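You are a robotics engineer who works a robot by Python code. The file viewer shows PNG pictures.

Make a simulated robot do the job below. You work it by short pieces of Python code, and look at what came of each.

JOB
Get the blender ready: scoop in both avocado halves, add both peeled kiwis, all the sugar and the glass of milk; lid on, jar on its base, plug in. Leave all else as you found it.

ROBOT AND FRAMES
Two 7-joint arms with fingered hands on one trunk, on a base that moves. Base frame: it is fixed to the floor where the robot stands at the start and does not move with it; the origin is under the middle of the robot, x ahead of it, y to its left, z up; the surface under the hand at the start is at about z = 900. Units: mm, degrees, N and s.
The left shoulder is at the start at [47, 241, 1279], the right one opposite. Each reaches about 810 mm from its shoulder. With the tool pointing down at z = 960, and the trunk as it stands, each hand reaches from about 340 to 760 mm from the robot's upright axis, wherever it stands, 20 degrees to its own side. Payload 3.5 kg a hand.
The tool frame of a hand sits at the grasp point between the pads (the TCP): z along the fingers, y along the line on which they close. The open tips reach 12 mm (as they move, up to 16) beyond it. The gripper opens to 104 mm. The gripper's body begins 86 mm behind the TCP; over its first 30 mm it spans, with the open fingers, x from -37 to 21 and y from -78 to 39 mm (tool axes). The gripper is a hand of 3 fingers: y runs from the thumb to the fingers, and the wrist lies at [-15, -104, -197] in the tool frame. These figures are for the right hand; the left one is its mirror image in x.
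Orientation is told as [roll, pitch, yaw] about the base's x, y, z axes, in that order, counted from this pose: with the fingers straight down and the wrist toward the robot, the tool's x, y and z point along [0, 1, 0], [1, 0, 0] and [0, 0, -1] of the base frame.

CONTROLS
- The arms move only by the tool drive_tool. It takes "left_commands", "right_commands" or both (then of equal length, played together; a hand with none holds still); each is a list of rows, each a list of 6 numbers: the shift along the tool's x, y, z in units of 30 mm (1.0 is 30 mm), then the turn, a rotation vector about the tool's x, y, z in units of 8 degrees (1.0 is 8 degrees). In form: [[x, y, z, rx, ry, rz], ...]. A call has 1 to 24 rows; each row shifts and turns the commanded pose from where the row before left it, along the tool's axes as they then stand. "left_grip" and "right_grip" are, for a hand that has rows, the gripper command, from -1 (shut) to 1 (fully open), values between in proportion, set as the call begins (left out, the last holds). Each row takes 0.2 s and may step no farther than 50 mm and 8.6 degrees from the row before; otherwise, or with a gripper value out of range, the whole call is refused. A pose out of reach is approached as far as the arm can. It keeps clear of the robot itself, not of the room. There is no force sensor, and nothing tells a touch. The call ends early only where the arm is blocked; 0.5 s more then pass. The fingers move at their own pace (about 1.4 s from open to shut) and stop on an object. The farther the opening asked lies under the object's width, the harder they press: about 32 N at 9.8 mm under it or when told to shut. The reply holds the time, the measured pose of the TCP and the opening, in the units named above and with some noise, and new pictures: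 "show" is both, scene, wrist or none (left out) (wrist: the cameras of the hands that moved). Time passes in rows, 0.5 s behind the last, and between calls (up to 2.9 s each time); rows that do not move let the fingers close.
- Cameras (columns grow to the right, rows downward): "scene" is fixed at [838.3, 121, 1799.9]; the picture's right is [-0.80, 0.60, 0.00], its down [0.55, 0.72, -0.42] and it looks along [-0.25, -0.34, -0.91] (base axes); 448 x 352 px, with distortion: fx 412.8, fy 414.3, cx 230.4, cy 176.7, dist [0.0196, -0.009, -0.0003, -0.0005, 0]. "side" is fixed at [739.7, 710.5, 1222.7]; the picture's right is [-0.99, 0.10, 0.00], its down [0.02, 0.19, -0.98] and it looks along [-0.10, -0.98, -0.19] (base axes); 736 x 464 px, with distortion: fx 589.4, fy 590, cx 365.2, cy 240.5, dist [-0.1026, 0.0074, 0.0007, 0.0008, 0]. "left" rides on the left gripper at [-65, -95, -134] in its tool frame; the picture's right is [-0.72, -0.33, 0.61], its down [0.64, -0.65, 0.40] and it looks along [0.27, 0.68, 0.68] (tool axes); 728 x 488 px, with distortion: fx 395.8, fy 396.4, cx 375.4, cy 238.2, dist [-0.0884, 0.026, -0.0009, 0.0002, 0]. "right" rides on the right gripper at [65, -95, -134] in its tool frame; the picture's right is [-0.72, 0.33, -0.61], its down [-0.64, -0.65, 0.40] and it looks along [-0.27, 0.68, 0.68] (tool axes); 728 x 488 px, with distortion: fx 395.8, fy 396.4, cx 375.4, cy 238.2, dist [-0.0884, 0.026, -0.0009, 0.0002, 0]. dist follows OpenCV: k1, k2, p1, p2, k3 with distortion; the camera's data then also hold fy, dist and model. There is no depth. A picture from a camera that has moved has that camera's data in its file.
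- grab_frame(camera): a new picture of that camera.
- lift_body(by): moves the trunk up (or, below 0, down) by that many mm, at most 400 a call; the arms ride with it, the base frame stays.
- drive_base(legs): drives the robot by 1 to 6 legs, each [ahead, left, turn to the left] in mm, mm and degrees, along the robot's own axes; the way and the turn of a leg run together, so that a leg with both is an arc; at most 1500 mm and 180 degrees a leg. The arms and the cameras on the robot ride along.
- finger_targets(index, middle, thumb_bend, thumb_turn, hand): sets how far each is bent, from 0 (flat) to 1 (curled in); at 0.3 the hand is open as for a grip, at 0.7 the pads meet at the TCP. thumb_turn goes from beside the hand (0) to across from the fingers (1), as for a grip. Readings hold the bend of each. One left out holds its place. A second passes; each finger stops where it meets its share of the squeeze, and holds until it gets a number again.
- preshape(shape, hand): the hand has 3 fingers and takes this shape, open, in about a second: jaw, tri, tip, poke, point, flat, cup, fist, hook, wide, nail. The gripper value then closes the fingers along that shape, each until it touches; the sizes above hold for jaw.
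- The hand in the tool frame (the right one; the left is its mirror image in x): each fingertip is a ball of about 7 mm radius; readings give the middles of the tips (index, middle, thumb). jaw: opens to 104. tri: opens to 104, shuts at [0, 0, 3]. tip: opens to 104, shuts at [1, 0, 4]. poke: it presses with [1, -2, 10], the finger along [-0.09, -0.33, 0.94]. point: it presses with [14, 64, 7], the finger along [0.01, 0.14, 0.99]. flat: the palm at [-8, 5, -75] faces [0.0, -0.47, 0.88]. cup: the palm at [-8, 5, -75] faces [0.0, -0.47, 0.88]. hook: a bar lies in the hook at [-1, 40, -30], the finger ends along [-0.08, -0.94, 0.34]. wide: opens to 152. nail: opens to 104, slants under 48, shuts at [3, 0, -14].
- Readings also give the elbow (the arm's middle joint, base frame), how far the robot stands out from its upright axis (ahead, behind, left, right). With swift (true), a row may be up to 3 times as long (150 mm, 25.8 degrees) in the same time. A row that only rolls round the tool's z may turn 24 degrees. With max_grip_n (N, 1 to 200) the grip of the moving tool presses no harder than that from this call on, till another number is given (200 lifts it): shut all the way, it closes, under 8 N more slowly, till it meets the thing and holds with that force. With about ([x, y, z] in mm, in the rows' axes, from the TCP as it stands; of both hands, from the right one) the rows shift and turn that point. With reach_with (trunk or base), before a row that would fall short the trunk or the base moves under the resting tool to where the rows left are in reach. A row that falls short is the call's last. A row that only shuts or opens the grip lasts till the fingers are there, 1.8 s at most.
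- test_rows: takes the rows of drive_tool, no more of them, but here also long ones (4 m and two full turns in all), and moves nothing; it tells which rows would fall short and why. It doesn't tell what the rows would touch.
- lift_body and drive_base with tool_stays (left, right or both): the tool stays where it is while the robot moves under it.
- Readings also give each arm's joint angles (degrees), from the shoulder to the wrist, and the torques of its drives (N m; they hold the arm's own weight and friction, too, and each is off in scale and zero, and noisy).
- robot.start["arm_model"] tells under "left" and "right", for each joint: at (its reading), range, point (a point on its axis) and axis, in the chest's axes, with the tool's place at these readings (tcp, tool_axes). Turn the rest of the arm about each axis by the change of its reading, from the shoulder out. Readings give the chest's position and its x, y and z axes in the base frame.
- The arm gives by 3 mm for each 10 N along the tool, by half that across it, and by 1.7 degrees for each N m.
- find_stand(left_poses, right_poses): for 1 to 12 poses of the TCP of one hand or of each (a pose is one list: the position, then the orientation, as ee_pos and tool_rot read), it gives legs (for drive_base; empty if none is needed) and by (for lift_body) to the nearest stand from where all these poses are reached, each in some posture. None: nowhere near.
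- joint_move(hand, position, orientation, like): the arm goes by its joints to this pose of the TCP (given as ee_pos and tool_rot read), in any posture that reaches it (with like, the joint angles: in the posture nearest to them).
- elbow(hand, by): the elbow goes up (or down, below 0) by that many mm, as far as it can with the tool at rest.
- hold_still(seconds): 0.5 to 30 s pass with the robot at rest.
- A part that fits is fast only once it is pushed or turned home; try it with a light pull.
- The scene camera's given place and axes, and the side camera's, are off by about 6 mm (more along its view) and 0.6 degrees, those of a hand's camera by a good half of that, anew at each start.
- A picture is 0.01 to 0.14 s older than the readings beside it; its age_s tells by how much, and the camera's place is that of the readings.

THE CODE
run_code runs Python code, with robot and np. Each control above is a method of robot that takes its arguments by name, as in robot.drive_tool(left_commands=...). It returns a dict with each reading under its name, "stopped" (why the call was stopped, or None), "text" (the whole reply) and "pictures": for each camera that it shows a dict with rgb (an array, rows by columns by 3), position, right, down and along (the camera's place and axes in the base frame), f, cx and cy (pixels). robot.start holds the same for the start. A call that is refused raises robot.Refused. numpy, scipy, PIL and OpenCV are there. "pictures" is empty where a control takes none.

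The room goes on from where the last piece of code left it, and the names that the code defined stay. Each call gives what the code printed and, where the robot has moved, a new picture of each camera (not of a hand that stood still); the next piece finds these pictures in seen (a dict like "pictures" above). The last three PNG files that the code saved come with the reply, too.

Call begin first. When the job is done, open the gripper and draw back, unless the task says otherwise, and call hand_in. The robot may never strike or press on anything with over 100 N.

Request:
begin()

```text
The code runs in /workdir/runs/start0.
clock: 0.0
left_ee_pos: [465.1, 132.9, 1099.6]
left_tool_rot: [-0.1, 0.0, 0.0]
left_gripper_width: 103.7
left_shape: jaw
left_bend: [0.3, 0.3, 0.3, 0.97]
left_fingertips: [[-6.7, 58.1, 2.8], [11.1, 59.1, 4.6], [-0.5, -58.9, 1.5]]
left_joint angles: [54.9, 24.0, -40.2, 123.1, 30.0, -115.0, 52.2]
left_joint torques: [11.57, 0.31, 4.34, 2.03, -0.43, 0.43, -0.05]
left_elbow: [279.1, 345.1, 1118.5]
right_ee_pos: [485.4, -293.9, 1064.1]
right_tool_rot: [0.0, 0.0, -0.1]
right_gripper_width: 103.5
right_shape: jaw
right_bend: [0.3, 0.3, 0.3, 0.97]
right_fingertips: [[5.8, 58.0, 3.0], [-11.1, 59.0, 3.8], [-0.3, -59.0, 2.1]]
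right_joint angles: [34.4, 36.6, -11.3, 119.7, 34.6, -101.1, 26.1]
right_joint torques: [9.5, 4.47, 2.8, 3.17, -0.19, 0.56, 0.01]
right_elbow: [194.6, -416.2, 1081.7]
trunk travel left (down, up): [-375.0, 379.0]
robot x, y, heading: [-2.6, 1.3, 0.2]
stands out: [562.0, 240.0, 418.0, 490.0]
chest position: [26.5, -0.0, 1280.4]
chest axes: [[0.9972, 0.0, -0.0753], [0.0, 1.0, 0.0], [0.0753, 0.0, 0.9972]]
at 0 s; pictures: scene, right, left, side
```

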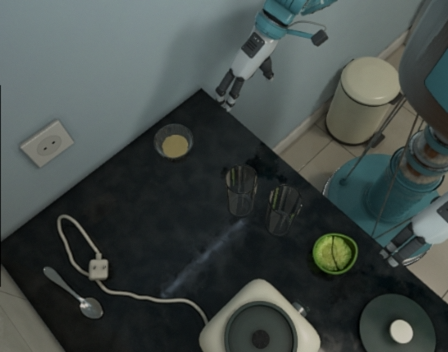

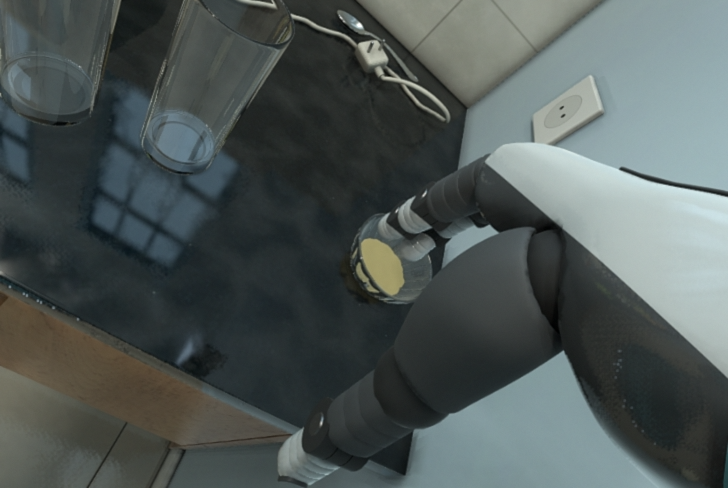

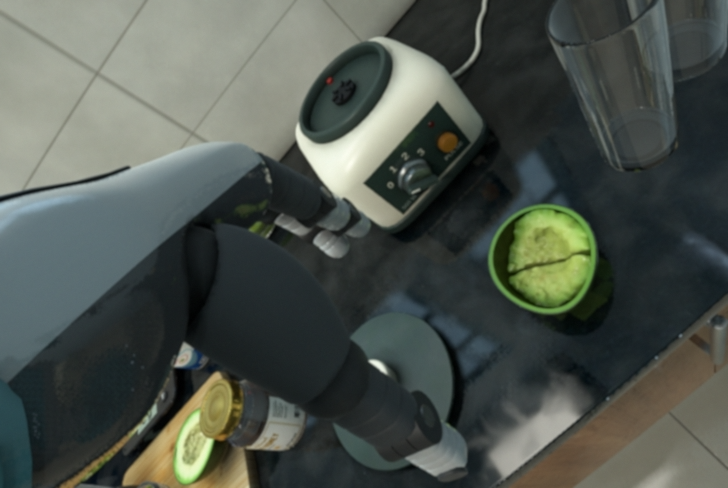

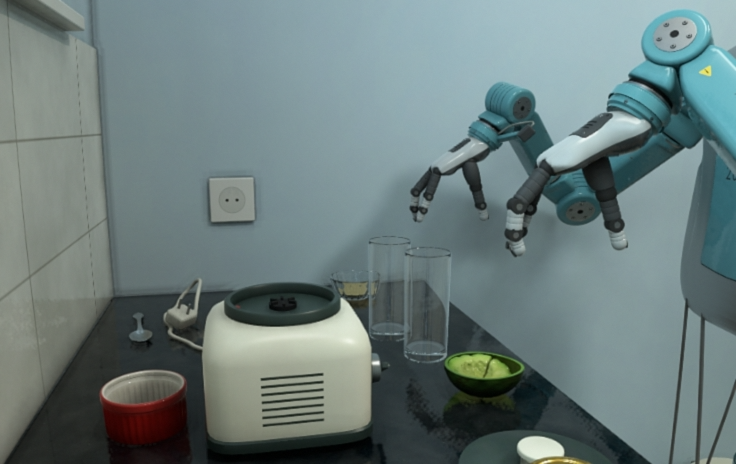

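```python
import json, os, cv2
from PIL import Image
print(os.getcwd())
s=robot.start
for k,v in s.items():
    if k=='pictures':
        for c,p in v.items():
            print(c,{kk:(vv if kk!='rgb' else vv.shape) for kk,vv in p.items()})
    elif k!='text':
        print(k,v)
def up(rgb,f=2,box=None):
    im=Image.fromarray(rgb)
    if box: im=im.crop(box)
    return im.resize((int(im.width*f),int(im.height*f)),Image.LANCZOS)
up(s['pictures']['scene']['rgb'],3).save('a.png')
up(s['pictures']['side']['rgb'],2).save('b.png')
up(s['pictures']['left']['rgb'],2).save('c.png')
print([m for m in dir(robot) if not m.startswith('_')])
```

```text
/workdir/runs/start0
stopped None
clock 0.0
left_ee_pos [465.1, 132.9, 1099.6]
left_tool_rot [-0.1, 0.0, 0.0]
left_gripper_width 103.7
left_shape jaw
left_bend [0.3, 0.3, 0.3, 0.97]
left_fingertips [[-6.7, 58.1, 2.8], [11.1, 59.1, 4.6], [-0.5, -58.9, 1.5]]
left_joint angles [54.9, 24.0, -40.2, 123.1, 30.0, -115.0, 52.2]
left_joint torques [11.57, 0.31, 4.34, 2.03, -0.43, 0.43, -0.05]
left_elbow [279.1, 345.1, 1118.5]
right_ee_pos [485.4, -293.9, 1064.1]
right_tool_rot [0.0, 0.0, -0.1]
right_gripper_width 103.5
right_shape jaw
right_bend [0.3, 0.3, 0.3, 0.97]
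right_fingertips [[5.8, 58.0, 3.0], [-11.1, 59.0, 3.8], [-0.3, -59.0, 2.1]]
right_joint angles [34.4, 36.6, -11.3, 119.7, 34.6, -101.1, 26.1]
right_joint torques [9.5, 4.47, 2.8, 3.17, -0.19, 0.56, 0.01]
right_elbow [194.6, -416.2, 1081.7]
trunk travel left (down, up) [-375.0, 379.0]
robot x, y, heading [-2.6, 1.3, 0.2]
stands out [562.0, 240.0, 418.0, 490.0]
chest position [26.5, -0.0, 1280.4]
chest axes [[0.9972, 0.0, -0.0753], [0.0, 1.0, 0.0], [0.0753, 0.0, 0.9972]]
scene {'position': array([ 838.3,  121. , 1799.9]), 'right': array([-0.798 ,  0.6026,  0.    ]), 'down': array([ 0.5465,  0.7238, -0.4213]), 'along': array([-0.2539, -0.3362, -0.9069]), 'f': 412.8, 'cx': 230.4, 'cy': 176.7, 'fy': 414.3, 'dist': array([ 0.0196, -0.009 , -0.0003, -0.0005,  0.    ]), 'model': 'radial', 'age_s': 0.028, 'rgb': (352, 448, 3)}
right {'position': array([ 391.4, -228.1, 1197.2]), 'right': array([ 0.3275, -0.7189,  0.6131]), 'down': array([-0.6526, -0.6414, -0.4034]), 'along': array([ 0.6833, -0.2679, -0.6792]), 'f': 395.8, 'cx': 375.4, 'cy': 238.2, 'fy': 396.4, 'dist': array([-0.0884,  0.026 , -0.0009,  0.0002,  0.    ]), 'model': 'radial', 'age_s': 0.029, 'rgb': (488, 728, 3)}
left {'position': array([ 369.1,   68.4, 1232.9]), 'right': array([-0.3256, -0.7188, -0.6143]), 'down': array([-0.6531,  0.6408, -0.4036]), 'along': array([ 0.6838,  0.2698, -0.678 ]), 'f': 395.8, 'cx': 375.4, 'cy': 238.2, 'fy': 396.4, 'dist': array([-0.0884,  0.026 , -0.0009,  0.0002,  0.    ]), 'model': 'radial', 'age_s': 0.025, 'rgb': (488, 728, 3)}
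side {'position': array([ 739.7,  710.5, 1222.7]), 'right': array([-0.9948,  0.1014,  0.    ]), 'down': array([ 0.0193,  0.1894, -0.9817]), 'along': array([-0.0995, -0.9767, -0.1903]), 'f': 589.4, 'cx': 365.2, 'cy': 240.5, 'fy': 590.0, 'dist': array([-0.1026,  0.0074,  0.0007,  0.0008,  0.    ]), 'model': 'radial', 'age_s': 0.036, 'rgb': (464, 736, 3)}
arm_model {'left': {'at': [54.91, 24.02, -40.18, 123.13, 30.03, -114.97, 52.15], 'range': [[-66.0, 170.0], [-23.0, 147.0], [-147.0, 147.0], [2.0, 144.0], [-164.0, 164.0], [-115.0, 115.0], [-172.0, 172.0]], 'point': [[20.0, 173.5, 0.0], [20.0, 240.5, 0.0], [87.6, 277.3, -47.5], [264.2, 346.3, -144.8], [304.9, 283.1, -89.0], [331.2, 147.6, 40.5], [367.5, 147.6, -0.8]], 'axis': [[0.0, -1.0, 0.0], [0.5749, 0.0, 0.8182], [-0.7474, -0.407, 0.5251], [-0.1165, -0.6979, -0.7067], [-0.1393, 0.716, -0.6841], [-0.593, -0.6136, -0.5214], [-0.6601, -0.0004, 0.7512]], 'slides': [False, False, False, False, False, False, False], 'tcp': [450.2, 132.6, -148.3], 'tool_axes': [[-0.0003, 1.0, 0.0003], [0.9972, 0.0003, 0.0751], [0.0751, 0.0003, -0.9972]]}, 'right': {'at': [34.45, 36.64, -11.27, 119.74, 34.62, -101.11, 26.12], 'range': [[-66.0, 170.0], [-23.0, 147.0], [-147.0, 147.0], [2.0, 144.0], [-164.0, 164.0], [-115.0, 115.0], [-172.0, 172.0]], 'point': [[20.0, -173.5, 0.0], [20.0, -240.5, 0.0], [61.1, -294.5, -59.9], [182.0, -416.0, -186.4], [253.4, -390.1, -131.7], [354.6, -308.3, 5.8], [390.9, -308.3, -35.5]], 'axis': [[0.0, -1.0, 0.0], [-0.8247, 0.0, -0.5656], [0.4539, -0.5967, -0.6618], [-0.1698, -0.787, 0.5932], [0.5343, 0.4323, 0.7264], [0.3307, -0.8978, 0.291], [0.6603, -0.0002, -0.751]], 'slides': [False, False, False, False, False, False, False], 'tcp': [473.6, -293.3, -183.0], 'tool_axes': [[-0.0001, 1.0, -0.0004], [0.9972, 0.0001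, 0.0754], [0.0754, -0.0004, -0.9972]]}}
['Refused', 'start']
at 0 s; pictures: a.png, b.png, c.png
```

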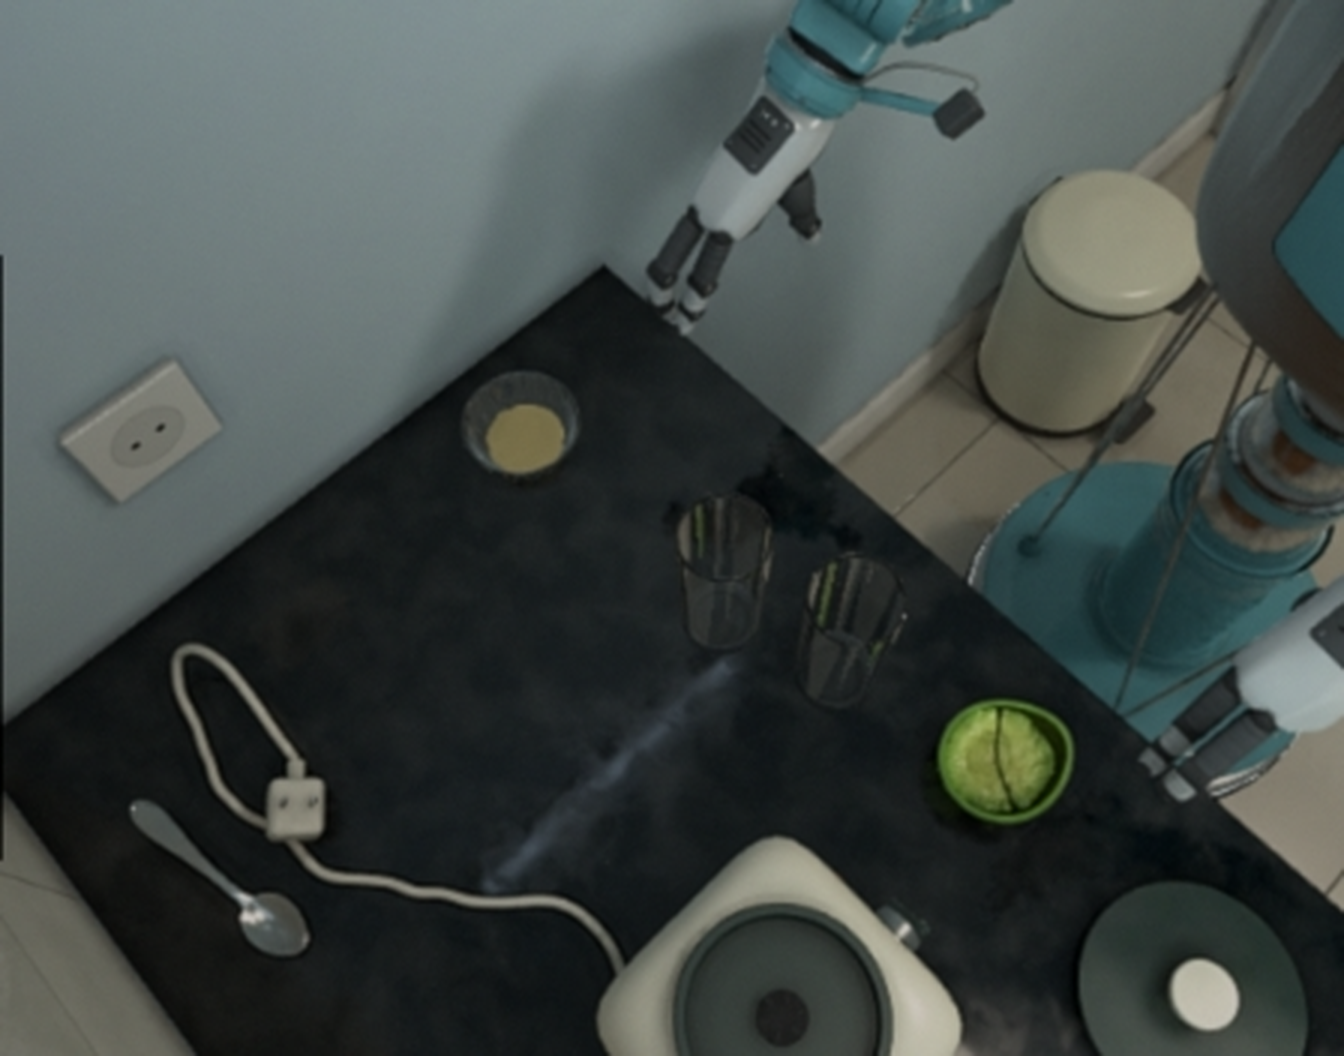

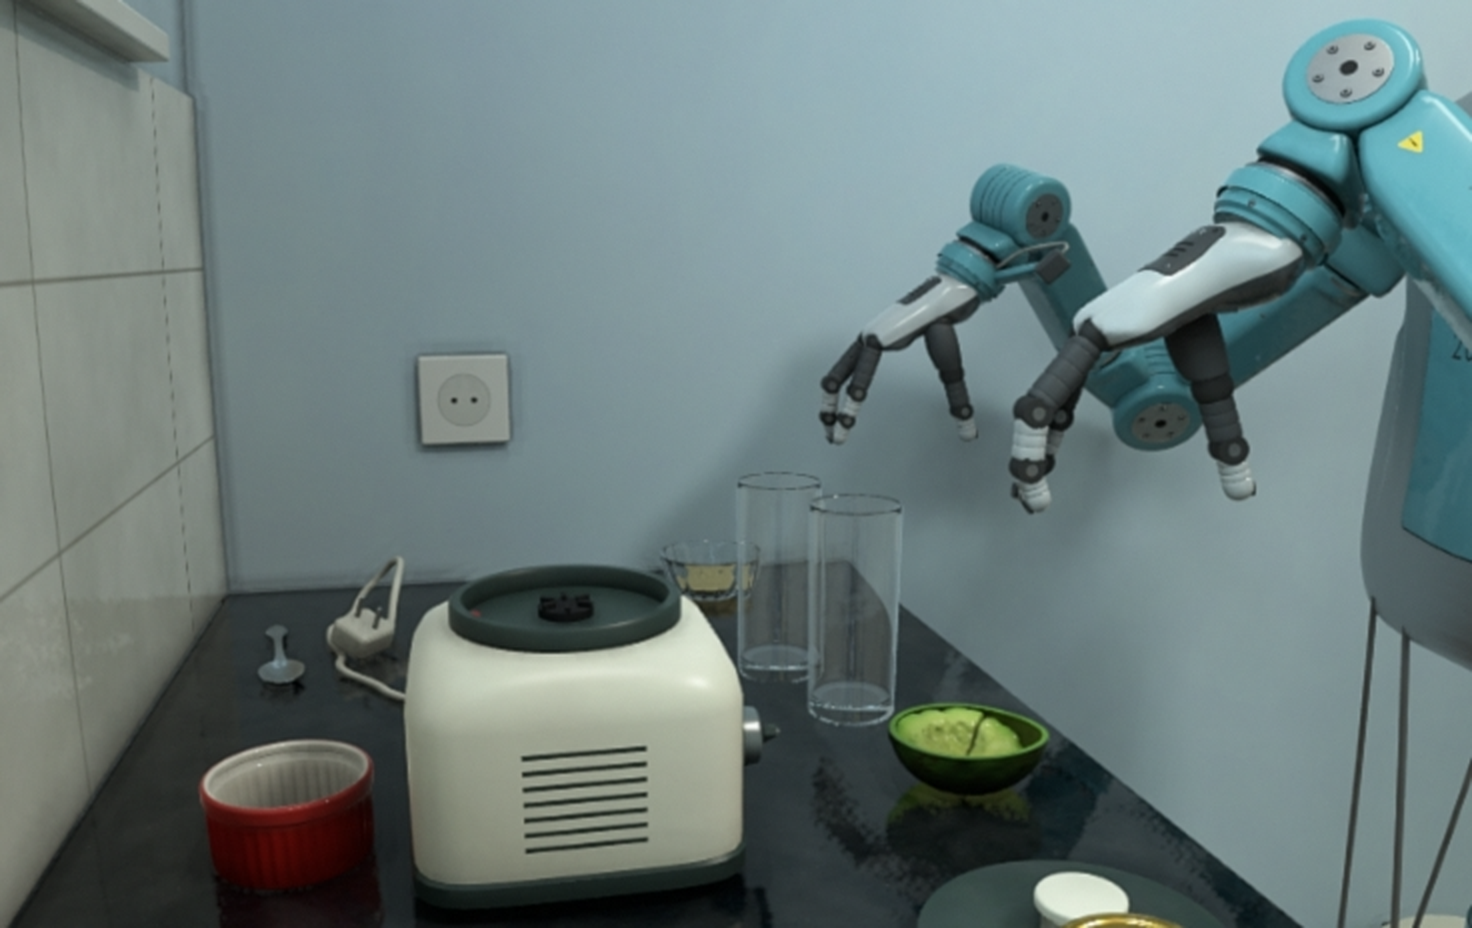

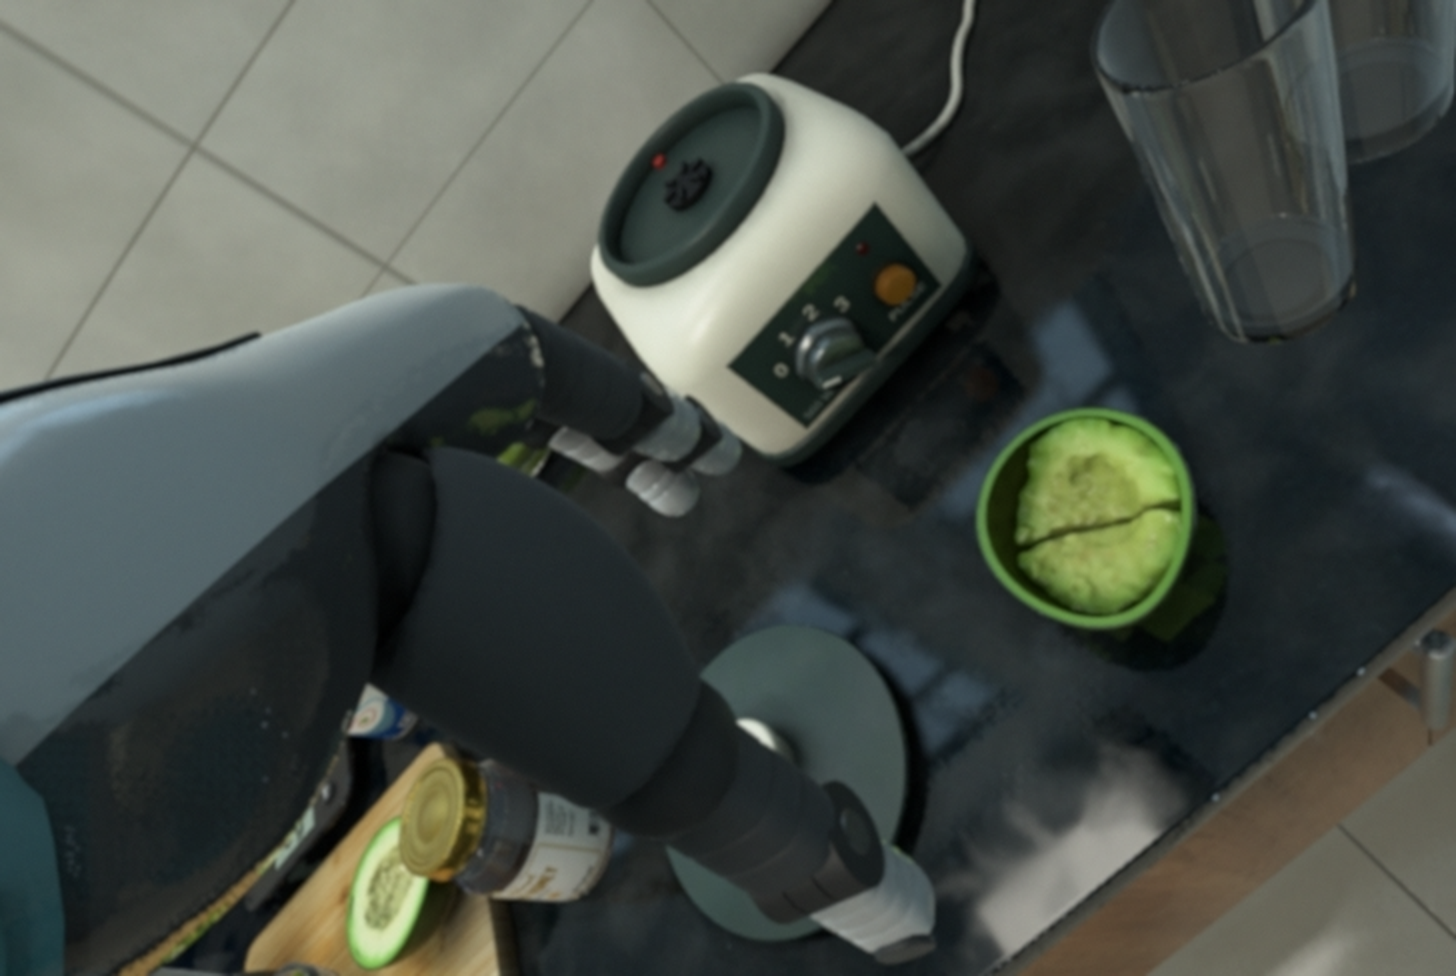

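```python
lib = r'''
import numpy as np, cv2, pickle, os
from PIL import Image, ImageDraw
from scipy.spatial.transform import Rotation as Rot, Slerp
from scipy.optimize import least_squares
np.set_printoptions(precision=2,suppress=True,linewidth=160)
A=lambda *a: np.array(a[0] if len(a)==1 else a,float)
R0=np.array([[0,1,0],[1,0,0],[0,0,-1]],float).T
def rpy2R(r): return Rot.from_euler('xyz',r,degrees=True).as_matrix()@R0
def R2rpy(R): return Rot.from_matrix(R@R0.T).as_euler('xyz',degrees=True)
def rotv(axis,deg):
    a=A(axis); return Rot.from_rotvec(a/np.linalg.norm(a)*np.radians(deg)).as_matrix()
RX=lambda d: rotv([1,0,0],d); RY=lambda d: rotv([0,1,0],d); RZ=lambda d: rotv([0,0,1],d)
def unit(v): v=A(v); return v/np.linalg.norm(v)
def Kof(p): return np.array([[p['f'],0,p['cx']],[0,p.get('fy',p['f']),p['cy']],[0,0,1]])
def Rcam(p):
    M=np.array([p['right'],p['down'],p['along']],float)
    u,_,vt=np.linalg.svd(M); return u@vt
def proj(p,X):
    X=np.atleast_2d(A(X)); Xc=(X-p['position'])@Rcam(p).T
    x=Xc[:,0]/Xc[:,2]; y=Xc[:,1]/Xc[:,2]; k1,k2,p1,p2,k3=p['dist']
    r2=x*x+y*y; d=1+k1*r2+k2*r2*r2+k3*r2**3
    xd=x*d+2*p1*x*y+p2*(r2+2*x*x); yd=y*d+p1*(r2+2*y*y)+2*p2*x*y
    o=np.c_[p['f']*xd+p['cx'],p.get('fy',p['f'])*yd+p['cy']]
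    o[Xc[:,2]<=1]=np.nan
    return o
def ray(p,uv):
    uv=np.atleast_2d(A(uv))
    n=cv2.undistortPointsIter(uv.reshape(-1,1,2),Kof(p),A(p['dist']),None,None,(3,50,1e-9)).reshape(-1,2)
    d=np.c_[n,np.ones(len(n))]@Rcam(p); return d/np.linalg.norm(d,axis=1)[:,None]
def onplane(p,uv,n,p0):
    d=ray(p,uv); n=A(n); t=((A(p0)-p['position'])@n)/(d@n); o=p['position']+d*t[:,None]
    return o[0] if np.ndim(uv)==1 else o
def onz(p,uv,z): return onplane(p,uv,[0,0,1],[0,0,z])
def tri(*obs):
    M=np.zeros((3,3)); b=np.zeros(3); L=[]
    for p,uv in obs:
        d=ray(p,uv)[0]; P=np.eye(3)-np.outer(d,d); M+=P; b+=P@p['position']; L.append((P,p['position']))
    X=np.linalg.solve(M,b); return X,[round(float(np.linalg.norm(P@(X-c))),1) for P,c in L]
def crop(p,box=None,f=2,name='a.png',pts=None,lines=None,gamma=1.0,grid=True):
    rgb=p['rgb'] if isinstance(p,dict) else p
    if gamma!=1: rgb=(255*(rgb/255.)**gamma).astype(np.uint8)
    im=Image.fromarray(rgb)
    if box is None: box=(0,0,im.width,im.height)
    box=tuple(int(b) for b in box)
    im=im.crop(box); im=im.resize((int(im.width*f),int(im.height*f)),Image.BICUBIC)
    d=ImageDraw.Draw(im)
    T=lambda u,v:((u+.5-box[0])*f,(v+.5-box[1])*f)
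    if grid:
        st=10 if f>=5 else (20 if f>=2.5 else 50)
        for u in range((box[0]//st+1)*st,box[2],st):
            x,_=T(u,0); d.line([x,0,x,7],fill=(255,255,0)); d.text((x+2,7),str(u),fill=(255,255,0))
        for v in range((box[1]//st+1)*st,box[3],st):
            _,y=T(0,v); d.line([0,y,7,y],fill=(255,255,0)); d.text((9,y-5),str(v),fill=(255,255,0))
    cols=[(255,0,0),(0,255,255),(255,0,255),(255,160,0),(0,255,0),(255,255,255)]
    if pts is not None:
        for u,v in proj(p,pts):
            if np.isfinite(u):
                x,y=T(u,v); d.ellipse([x-2,y-2,x+2,y+2],fill=(255,0,0))
    if lines is not None:
        for i,L in enumerate(lines):
            q=[T(u,v) for u,v in proj(p,L) if np.isfinite(u) and abs(u)<3000 and abs(v)<3000]
            if len(q)>1: d.line(q,fill=cols[i%6])
    if name: im.save(name)
    return im
def circle(c,r,n=[0,0,1],N=60):
    n=unit(n); a=unit(np.cross(n,[1,0,0] if abs(n[0])<.9 else [0,1,0])); b=np.cross(n,a)
    t=np.linspace(0,2*np.pi,N); return A(c)+r*(np.outer(np.cos(t),a)+np.outer(np.sin(t),b))
def rectify(p,look=None,f=500,size=(1000,750),upv=[0,0,1],name='a.png',gamma=1.0):
    # virtual upright pinhole camera at same place
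    al=unit(A(look)-p['position']) if look is not None else A(p['along'])
    ri=unit(np.cross(al,upv)); dn=np.cross(al,ri); W,H=size
    u,v=np.meshgrid(np.arange(W),np.arange(H))
    d=((u-W/2)/f)[...,None]*ri+((v-H/2)/f)[...,None]*dn+al
    d=d.reshape(-1,3); uv=proj(p,p['position']+d*100)
    c=(d@A(p['along']))/np.linalg.norm(d,axis=1); uv[c<0.55]=np.nan
    uv=np.nan_to_num(uv,nan=-100).reshape(H,W,2).astype(np.float32)
    rgb=cv2.remap(p['rgb'],uv[...,0],uv[...,1],cv2.INTER_CUBIC)
    q=dict(position=p['position'],right=ri,down=dn,along=al,f=f,fy=f,cx=W/2,cy=H/2,dist=np.zeros(5),rgb=rgb)
    if name: crop(q,f=1,name=name,gamma=gamma)
    return q
def ortho(p,z,xr,yr,s=2,name='a.png',gamma=1.0,st=50):
    # top view on plane z: picture up = +x, left = +y
    xs=np.arange(xr[1],xr[0],-1/s); ys=np.arange(yr[1],yr[0],-1/s)
    Y,X=np.meshgrid(ys,xs); P=np.c_[X.ravel(),Y.ravel(),np.full(X.size,z)]
    uv=proj(p,P); d=P-p['position']; c=(d@A(p['along']))/np.linalg.norm(d,axis=1); uv[c<0.55]=np.nan
    uv=np.nan_to_num(uv,nan=-100).reshape(*X.shape,2).astype(np.float32)
    rgb=cv2.remap(p['rgb'],uv[...,0],uv[...,1],cv2.INTER_CUBIC)
    if gamma!=1: rgb=(255*(rgb/255.)**gamma).astype(np.uint8)
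    im=Image.fromarray(rgb); d=ImageDraw.Draw(im)
    for x in np.arange(np.ceil(xr[0]/st)*st,xr[1],st):
        d.text((2,(xr[1]-x)*s-5),'%d'%x,fill=(255,255,0))
        for y in np.arange(np.ceil(yr[0]/st)*st,yr[1],st):
            u=(yr[1]-y)*s; v=(xr[1]-x)*s; d.line([u-2,v,u+2,v],fill=(255,255,0)); d.line([u,v-2,u,v+2],fill=(255,255,0))
    for y in np.arange(np.ceil(yr[0]/st)*st,yr[1],st): d.text(((yr[1]-y)*s-8,2),'%d'%y,fill=(255,255,0))
    if name: im.save(name)
    return im
def hcat(ims,name='a.png'):
    W=sum(i.width for i in ims); H=max(i.height for i in ims); o=Image.new('RGB',(W,H)); x=0
    for i in ims: o.paste(i,(x,0)); x+=i.width
    o.save(name); return o
'''
open('lib1.py','w').write(lib); exec(lib)
S0=robot.start['pictures']
ST={'last':robot.start}
def upd(r):
    ST['last']=r
    if r.get('stopped'): print('STOPPED:',r['stopped'])
    return r
def pose(h):
    r=ST['last']; return A(r[h+'_ee_pos']), rpy2R(r[h+'_tool_rot'])
def stat(hs=('left','right')):
    r=ST['last']
    if isinstance(hs,str): hs=[hs]
    for h in hs: print(h,r[h+'_ee_pos'],r[h+'_tool_rot'],'w',r[h+'_gripper_width'],'q',r[h+'_joint angles'],'elb',r[h+'_elbow'])
    print('t',r['clock'],'base',r['robot x, y, heading'],'chest',r['chest position'])
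sc=S0['scene']; sd=S0['side']
for n,uv in dict(corner1=(201,88),corner2=(1,242),sugar=(174,147),g1=(240,205),g2=(280,224),avo=(335,254),lid=(397,330),spoonb=(91,308),spoonh=(46,270),plug=(98,269)).items(): print(n,onz(sc,uv,900))
print('socket',tri((sc,(49.5,145.5)),(sd,(232,199.5))))
print('base',tri((sc,(260.5,339)),(sd,(283,302))))
r=upd(robot.lift_body(by=150)); print(r['text'])
```

```text
corner1 [ 492.37 -467.1   900.  ]
corner2 [1090.36 -392.8   900.  ]
sugar [ 649.35 -361.74  900.  ]
g1 [ 612.17 -141.32  900.  ]
g2 [567.5  -49.75 900.  ]
avo [515.01  76.39 900.  ]
lid [522.03 267.33 900.  ]
spoonb [1000.14 -147.52  900.  ]
spoonh [1039.06 -276.    900.  ]
plug [ 948.64 -210.05  900.  ]
socket (array([ 880.14, -410.67, 1087.98]), [1.6, 1.6])
base (array([ 767.02,  114.17, 1042.59]), [1.7, 1.7])
clock: 2.4
left_ee_pos: [465.3, 132.4, 1246.9]
left_tool_rot: [-0.1, 0.1, 0.0]
left_gripper_width: 103.7
left_shape: jaw
left_bend: [0.3, 0.3, 0.3, 0.97]
left_fingertips: [[-6.7, 58.1, 2.8], [11.1, 59.1, 4.6], [-0.5, -58.9, 1.5]]
left_joint angles: [48.2, 18.1, -34.2, 118.3, 22.9, -115.0, 42.9]
left_joint torques: [12.61, -0.3, 3.71, 3.05, -0.26, 0.36, -0.02]
left_elbow: [256.7, 318.6, 1250.4]
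right_ee_pos: [485.6, -293.7, 1212.1]
right_tool_rot: [0.0, 0.0, -0.1]
right_gripper_width: 103.5
right_shape: jaw
right_bend: [0.3, 0.3, 0.3, 0.97]
right_fingertips: [[5.8, 58.0, 3.0], [-11.1, 59.0, 3.8], [-0.3, -59.0, 2.1]]
right_joint angles: [34.5, 37.0, -14.7, 114.6, 34.8, -98.1, 26.0]
right_joint torques: [10.67, 4.17, 3.51, 3.19, -0.13, 0.5, 0.05]
right_elbow: [183.4, -414.6, 1241.9]
trunk travel left (down, up): [-525.0, 229.0]
robot x, y, heading: [-2.6, 1.3, 0.2]
stands out: [562.0, 240.0, 387.0, 491.0]
chest position: [6.5, 0.4, 1430.1]
chest axes: [[0.9999, 0.0, -0.0171], [0.0, 1.0, 0.0], [0.0171, 0.0, 0.9999]]
at 2 s; pictures: scene, right, left, side
```

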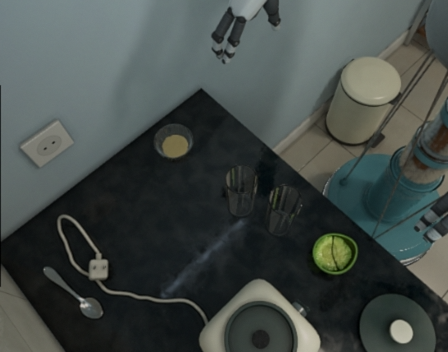

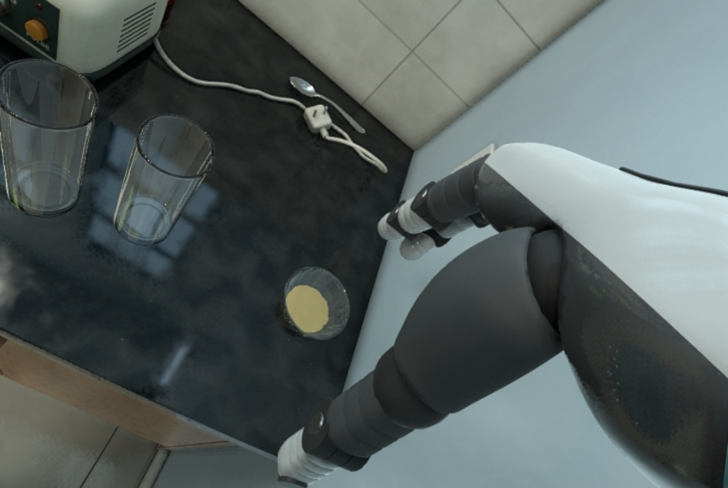

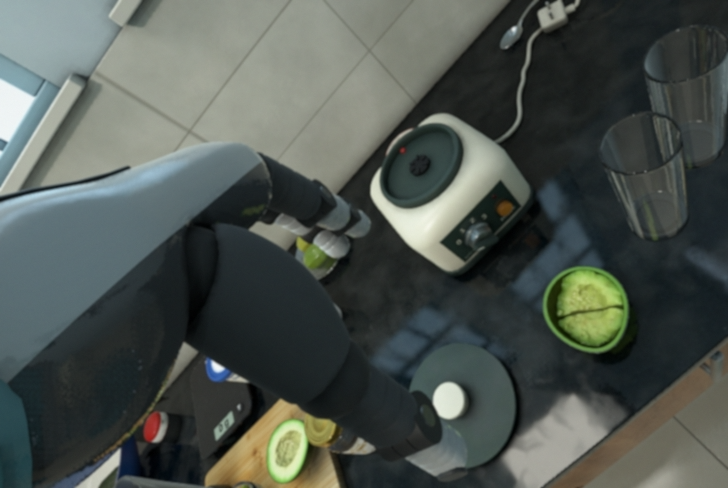

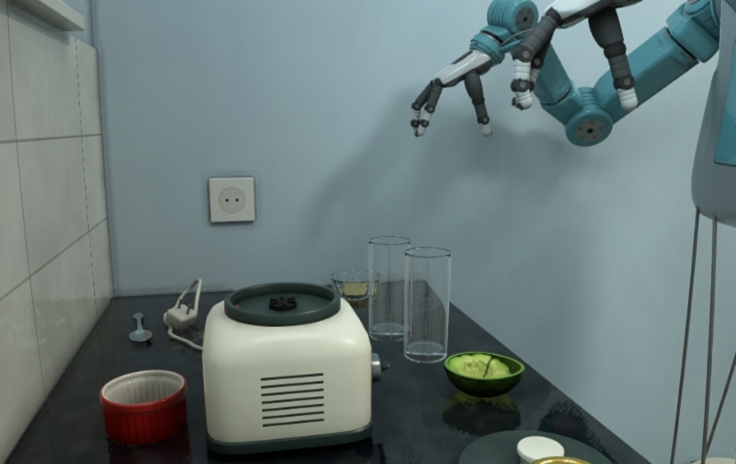

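```python
lib2 = r'''
CMD={}
def sync(h=None):
    for k in ([h] if h else ['left','right']): CMD[k]=pose(k)
def mkrows(p0,Ra,way,step=25,rstep=6,nmin=1,ease=False):
    # way: list of (p,R) or (p,R,n); straight lines
    poses=[]; p,R=p0,Ra
    for w in way:
        p1=A(w[0]) if w[0] is not None else p; R1=w[1] if w[1] is not None else R
        rv=Rot.from_matrix(R.T@R1).as_rotvec()
        n=int(max(nmin,np.ceil(np.linalg.norm(p1-p)/step-1e-6),np.ceil(np.degrees(np.linalg.norm(rv))/rstep-1e-6)))
        if len(w)>2: n=max(n,w[2])
        if ease and n>1:
            n=int(np.ceil(n*1.57)); ts=0.5-0.5*np.cos(np.pi*np.arange(1,n+1)/n)
        else: ts=np.arange(1,n+1)/n
        for t in ts: poses.append((p+(p1-p)*t,R@Rot.from_rotvec(rv*t).as_matrix()))
        p,R=p1,R1
    return poses
def torows(p,R,poses):
    rows=[]
    for p1,R1 in poses:
        rows.append([float(x) for x in np.r_[R.T@(p1-p)/30,np.degrees(Rot.from_matrix(R.T@R1).as_rotvec())/8]]); p,R=p1,R1
    return rows
def play(h,poses,grip=None,show=None,quiet=False,**kw):
    p,R=CMD[h]; r=None
    for i in range(0,len(poses),24):
        ch=poses[i:i+24]; a={h+'_commands':torows(p,R,ch)}
        if grip is not None and i==0: a[h+'_grip']=float(grip)
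        if show and i+24>=len(poses): a['show']=show
        a.update(kw); r=upd(robot.drive_tool(**a)); p,R=ch[-1]; CMD[h]=(p,R)
        pm,Rm=pose(h); e=pm-p; er=np.degrees(Rot.from_matrix(Rm@R.T).as_rotvec())
        if r['stopped'] or np.linalg.norm(e)>15 or np.linalg.norm(er)>8:
            print('!! off',e,er); print(r['text'][-600:]); sync(h); r['bad']=True; return r
    if not quiet: print(h,'at',pm,A(r[h+'_tool_rot']),'w',r[h+'_gripper_width'],'err',e,er)
    return r
def go(h,p=None,R=None,step=25,rstep=6,grip=None,show=None,nmin=1,ease=False,**kw):
    if R is not None and np.ndim(R)==1: R=rpy2R(R)
    return play(h,mkrows(*CMD[h],[(p,R)],step,rstep,nmin,ease),grip,show,**kw)
def gow(h,way,step=25,rstep=6,grip=None,show=None,ease=False,**kw):
    way=[(w[0],rpy2R(w[1]) if (w[1] is not None and np.ndim(w[1])==1) else w[1])+tuple(w[2:]) for w in way]
    return play(h,mkrows(*CMD[h],way,step,rstep,1,ease),grip,show,**kw)
def rel(h,d,**kw): return go(h,CMD[h][0]+A(d),None,**kw)
def test(h,way,step=40,rstep=8):
    way=[(w[0],rpy2R(w[1]) if (w[1] is not None and np.ndim(w[1])==1) else w[1]) for w in way]
    p,R=CMD[h]; ps=[]
    for w in way:
        q=(A(w[0]) if w[0] is not None else (ps[-1][0] if ps else p), w[1] if w[1] is not None else (ps[-1][1] if ps else R)); ps.append(q)
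    r=robot.test_rows(**{h+'_commands':torows(p,R,ps)}); print(r['text']); return r
def g2w(w): return float(np.clip(w/104*2-1,-1,1))
def setgrip(h,g,n=1,**kw): return play(h,[CMD[h]]*n,grip=g,**kw)
PICS={}
def snap(cam,name=None):
    r=robot.grab_frame(camera=cam); p=r['pictures'][cam]
    if name: PICS[name]=p
    return p
def jm(h,p,R,like=None):
    rp=list(map(float,R if np.ndim(R)==1 else R2rpy(R)))
    a=dict(hand=h,position=list(map(float,p)),orientation=rp)
    if like is not None: a['like']=list(map(float,like))
    r=upd(robot.joint_move(**a)); sync(h); stat(h); return r
def lift(by,**kw):
    r=upd(robot.lift_body(by=float(by),**kw)); sync(); return r
def drive(legs,**kw):
    r=upd(robot.drive_base(legs=[[float(x) for x in l] for l in legs],**kw)); sync(); print('base',r['robot x, y, heading']); return r
def leg_to(x,y,hd=None):
    bx,by,bh=ST['last']['robot x, y, heading']; d=RZ(-bh)@A(x-bx,y-by,0)
    return [d[0],d[1],0 if hd is None else hd-bh]
def shape(h,s):
    return upd(robot.preshape(shape=s,hand=h))
'''
open('lib2.py','w').write(lib2); exec(lib2); sync()
PICS['L1']=seen['left']; PICS['R1']=seen['right']
test('left',[([440,380,1270],[0,0,45])])
r=go('left',[440,380,1270],[0,0,45]); stat()
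```

```text
every row is in reach
left fingertips at the last pose, as now bent (base frame): [[485.0, 417.0, 1270.0], [473.0, 430.0, 1269.0], [398.0, 338.0, 1270.0]]
left at [ 439.9  381.  1271.9] [-0.3  0.2 44.9] w 103.7 err [-0.1  1.   1.9] [-0.35 -0.07 -0.1 ]
left [439.9, 381.0, 1271.9] [-0.3, 0.2, 44.9] w 103.7 q [58.5, 62.5, -42.3, 120.1, 46.2, -111.2, 80.3] elb [168.6, 499.3, 1363.0]
right [486.6, -294.3, 1213.0] [0.0, 0.0, -0.1] w 103.5 q [34.7, 37.0, -14.6, 114.6, 34.9, -98.3, 26.0] elb [183.4, -414.6, 1241.9]
t 4.8 base [-2.6, 1.3, 0.2] chest [6.8, -0.4, 1430.0]
at 5 s; pictures: scene, left, side
```

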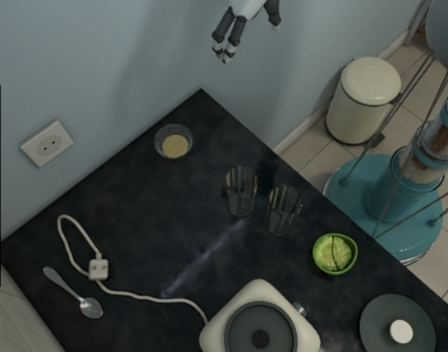

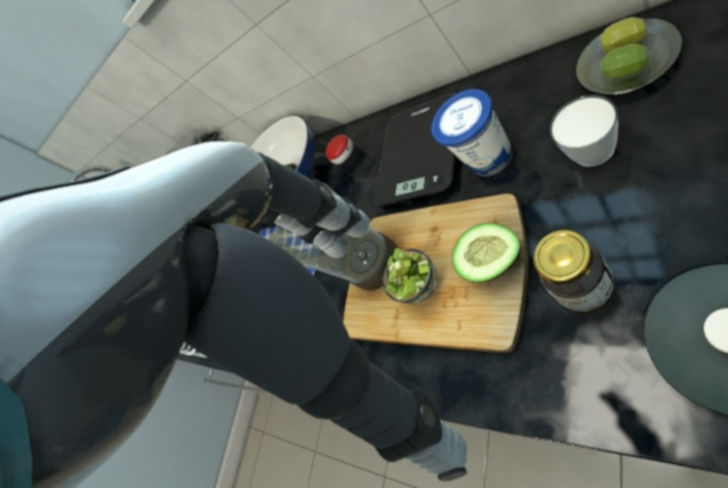

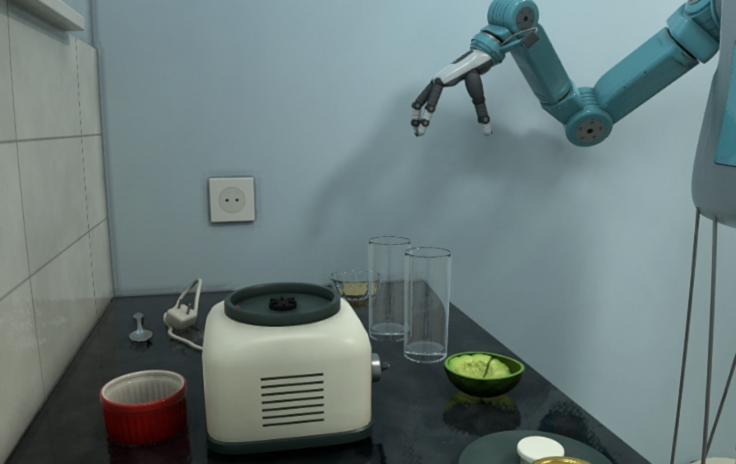

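```python
PICS['L2']=seen['left']
crop(PICS['L2'],(230,0,728,380),2.5,'a.png')
r=go('left',[400,600,1290],[0,0,70]); PICS['L3']=snap('left')
crop(PICS['L3'],None,2,'b.png')
stat()
```

```text
left at [ 397.6  601.5 1293.7] [-0.2  0.2 69.9] w 103.7 err [-2.4  1.5  3.7] [-0.26 -0.12 -0.1 ]
left [397.6, 601.5, 1293.7] [-0.2, 0.2, 69.9] w 103.7 q [50.8, 83.3, -34.4, 98.3, 51.1, -98.2, 74.5] elb [79.3, 539.6, 1415.5]
right [486.7, -294.1, 1213.3] [0.0, 0.0, -0.1] w 103.5 q [34.7, 36.9, -14.6, 114.6, 34.9, -98.4, 26.0] elb [185.8, -414.4, 1241.4]
t 7.1 base [-2.6, 1.3, 0.2] chest [6.8, -0.3, 1430.1]
at 7 s; pictures: scene, left, side, a.png, b.png
```

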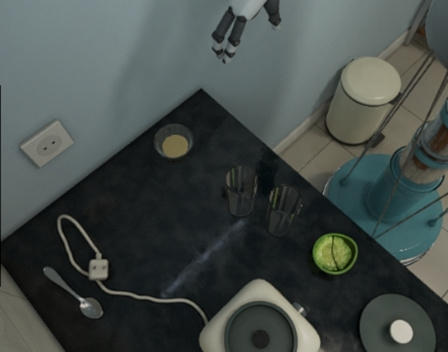

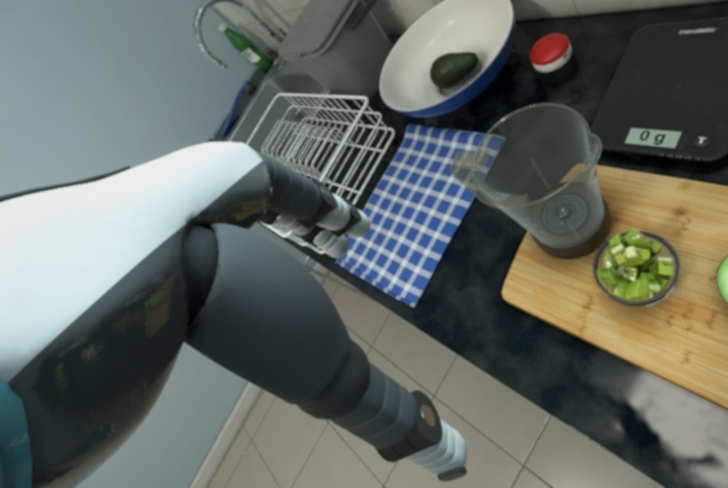

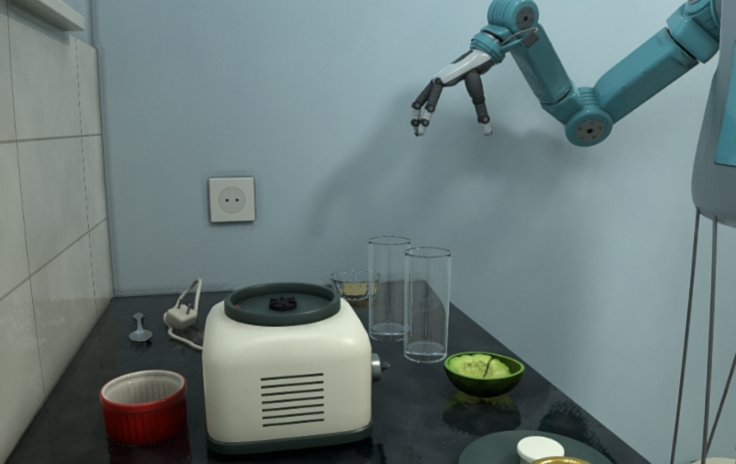

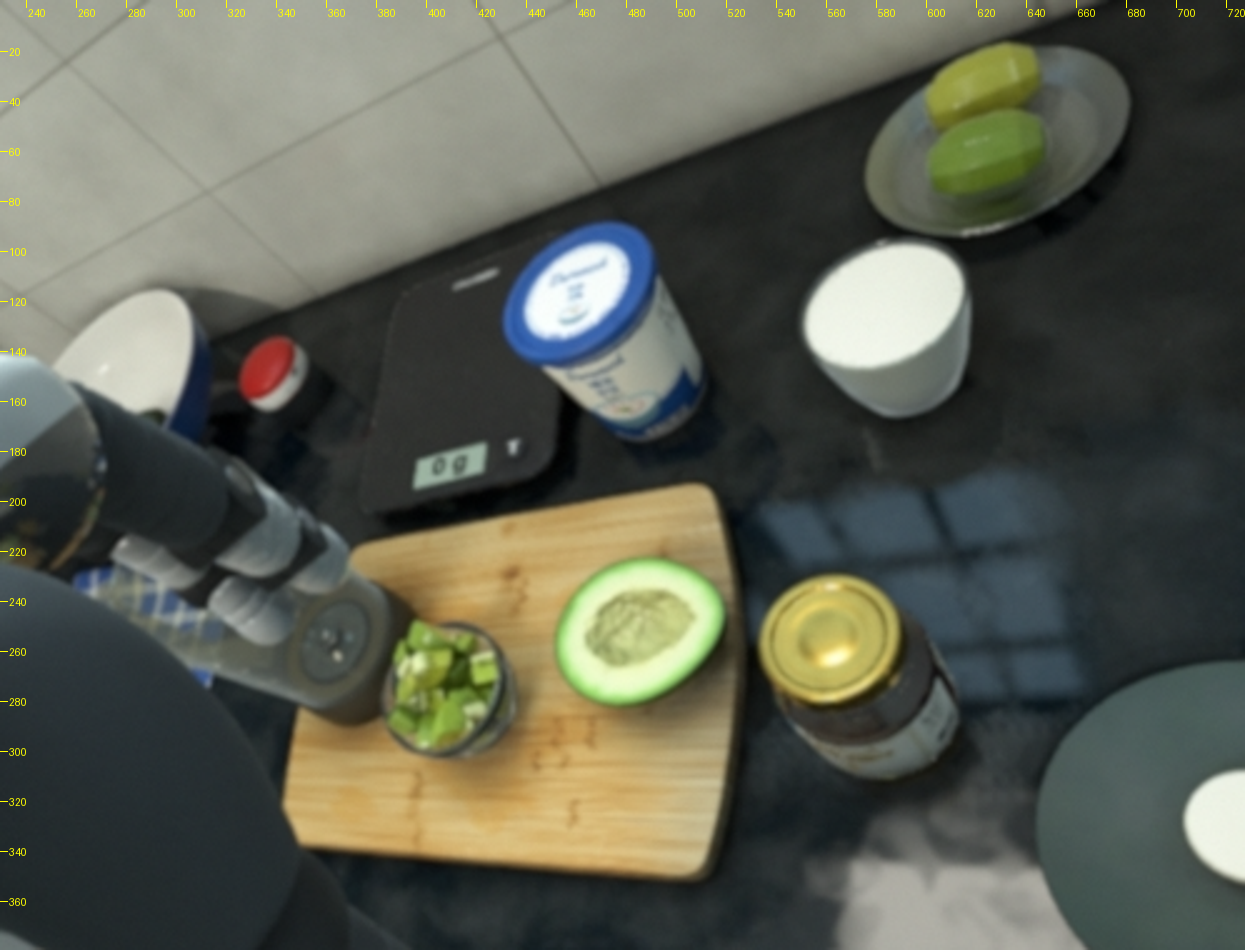

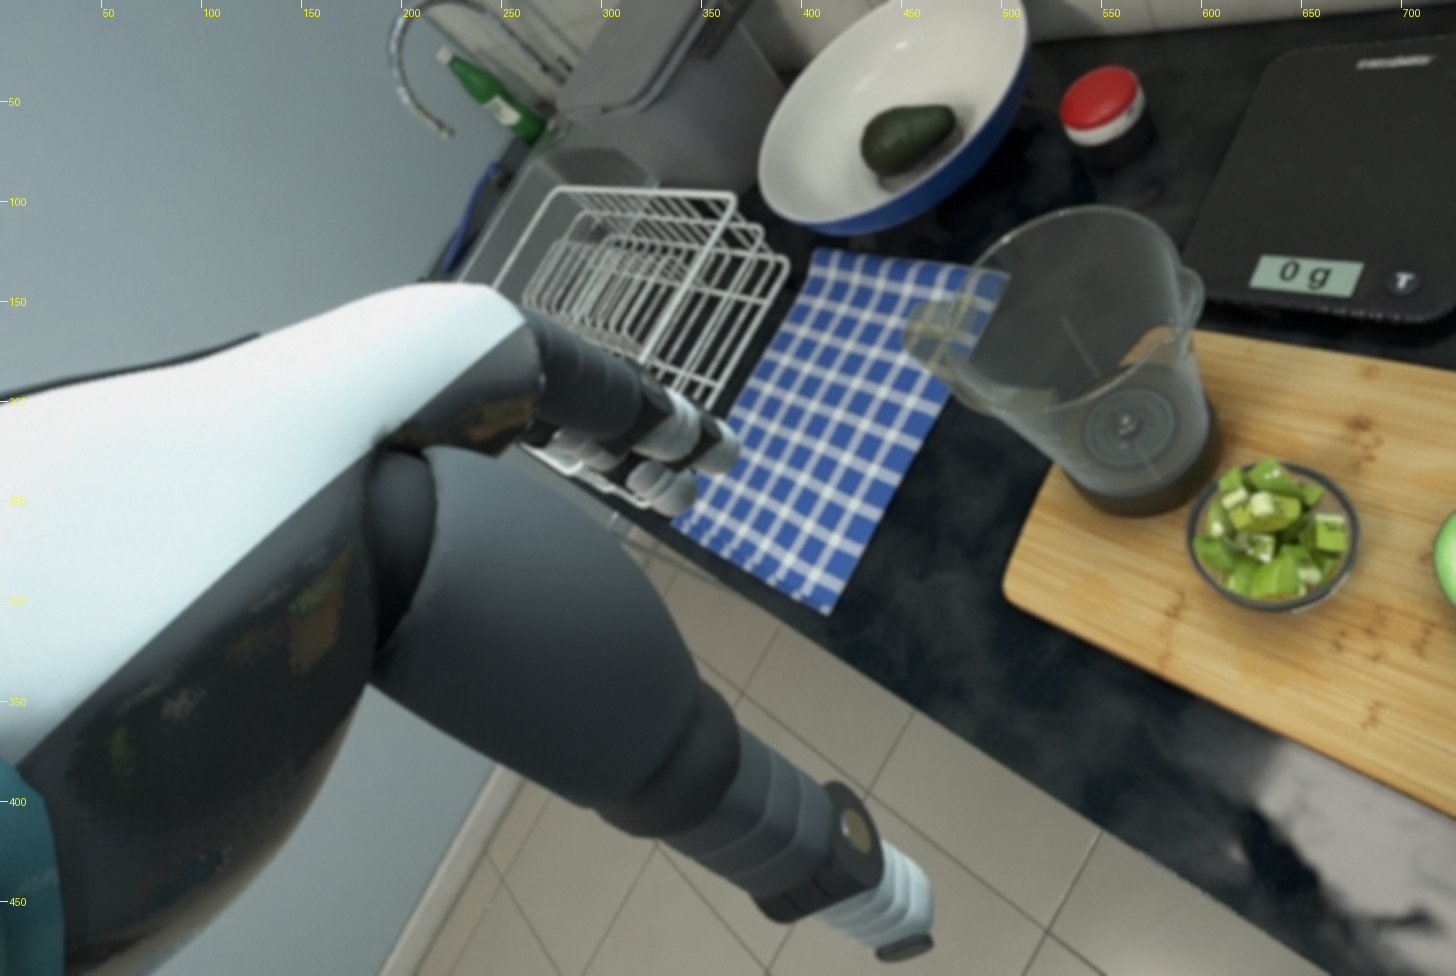

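```python
L2=PICS['L2'];L3=PICS['L3'];L1=PICS['L1']
print('jar blade',tri((L2,(363.5,256)),(L3,(562,213))))
print('red cap',tri((L2,(336,147)),(L3,(550,49))))
print('board corner',tri((L2,(342,322)),(L3,(501,291))))
print('scale T',tri((L2,(435,178)),(L3,(701,140))))
print('honey lid',tri((L2,(562,255)),(L1,(320,428))))
print('avo2',tri((L2,(486,251)),(L1,(287,449))))
for n,uv,z in [('milk top',(585,121),980),('milkbot',(589,150),900),('kiwi g',(624,61),930),('kiwi y',(623,34),930),('yog',(462,117),1010)]: print(n,onz(L2,uv,z))
test('right',[([640,40,1290],[0,0,20])])
r=go('right',[640,40,1290],[0,0,20]); PICS['R2']=snap('right'); crop(PICS['R2'],(0,0,500,400),2.5,'a.png',gamma=.8); stat()
```

```text
jar blade (array([583.74, 740.41, 944.32]), [1.2, 1.2])
red cap (array([823.01, 902.9 , 961.39]), [0.5, 0.5])
board corner (array([461.55, 755.48, 933.01]), [7.5, 7.5])
scale T (array([742.02, 651.56, 921.64]), [1.1, 1.1])
honey lid (array([ 571.59,  397.39, 1003.79]), [4.7, 4.7])
avo2 (array([596.53, 510.76, 954.7 ]), [1.1, 1.1])
milk top [766.08 398.25 980.  ]
milkbot [778.41 412.29 900.  ]
kiwi g [902.2  369.48 930.  ]
kiwi y [955.99 373.39 930.  ]
yog [ 785.92  562.46 1010.  ]
every row is in reach
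right fingertips at the last pose, as now bent (base frame): [[692.0, 66.0, 1288.0], [699.0, 51.0, 1287.0], [584.0, 21.0, 1289.0]]
right at [ 640.2   41.6 1290.1] [ 0.  -0.2 20.4] w 103.5 err [0.2 1.6 0.1] [ 0.07 -0.19  0.4 ]
left [397.7, 601.0, 1293.4] [-0.1, 0.1, 69.9] w 103.7 q [50.1, 83.5, -34.8, 98.5, 51.0, -97.3, 75.1] elb [79.7, 537.9, 1417.7]
right [640.2, 41.6, 1290.1] [0.0, -0.2, 20.4] w 103.5 q [85.1, -12.4, -47.8, 33.3, 38.5, -71.4, 16.9] elb [315.7, -153.2, 1423.2]
t 11.3 base [-2.6, 1.3, 0.2] chest [6.0, -1.0, 1434.6]
at 11 s; pictures: scene, right, side, a.png
```

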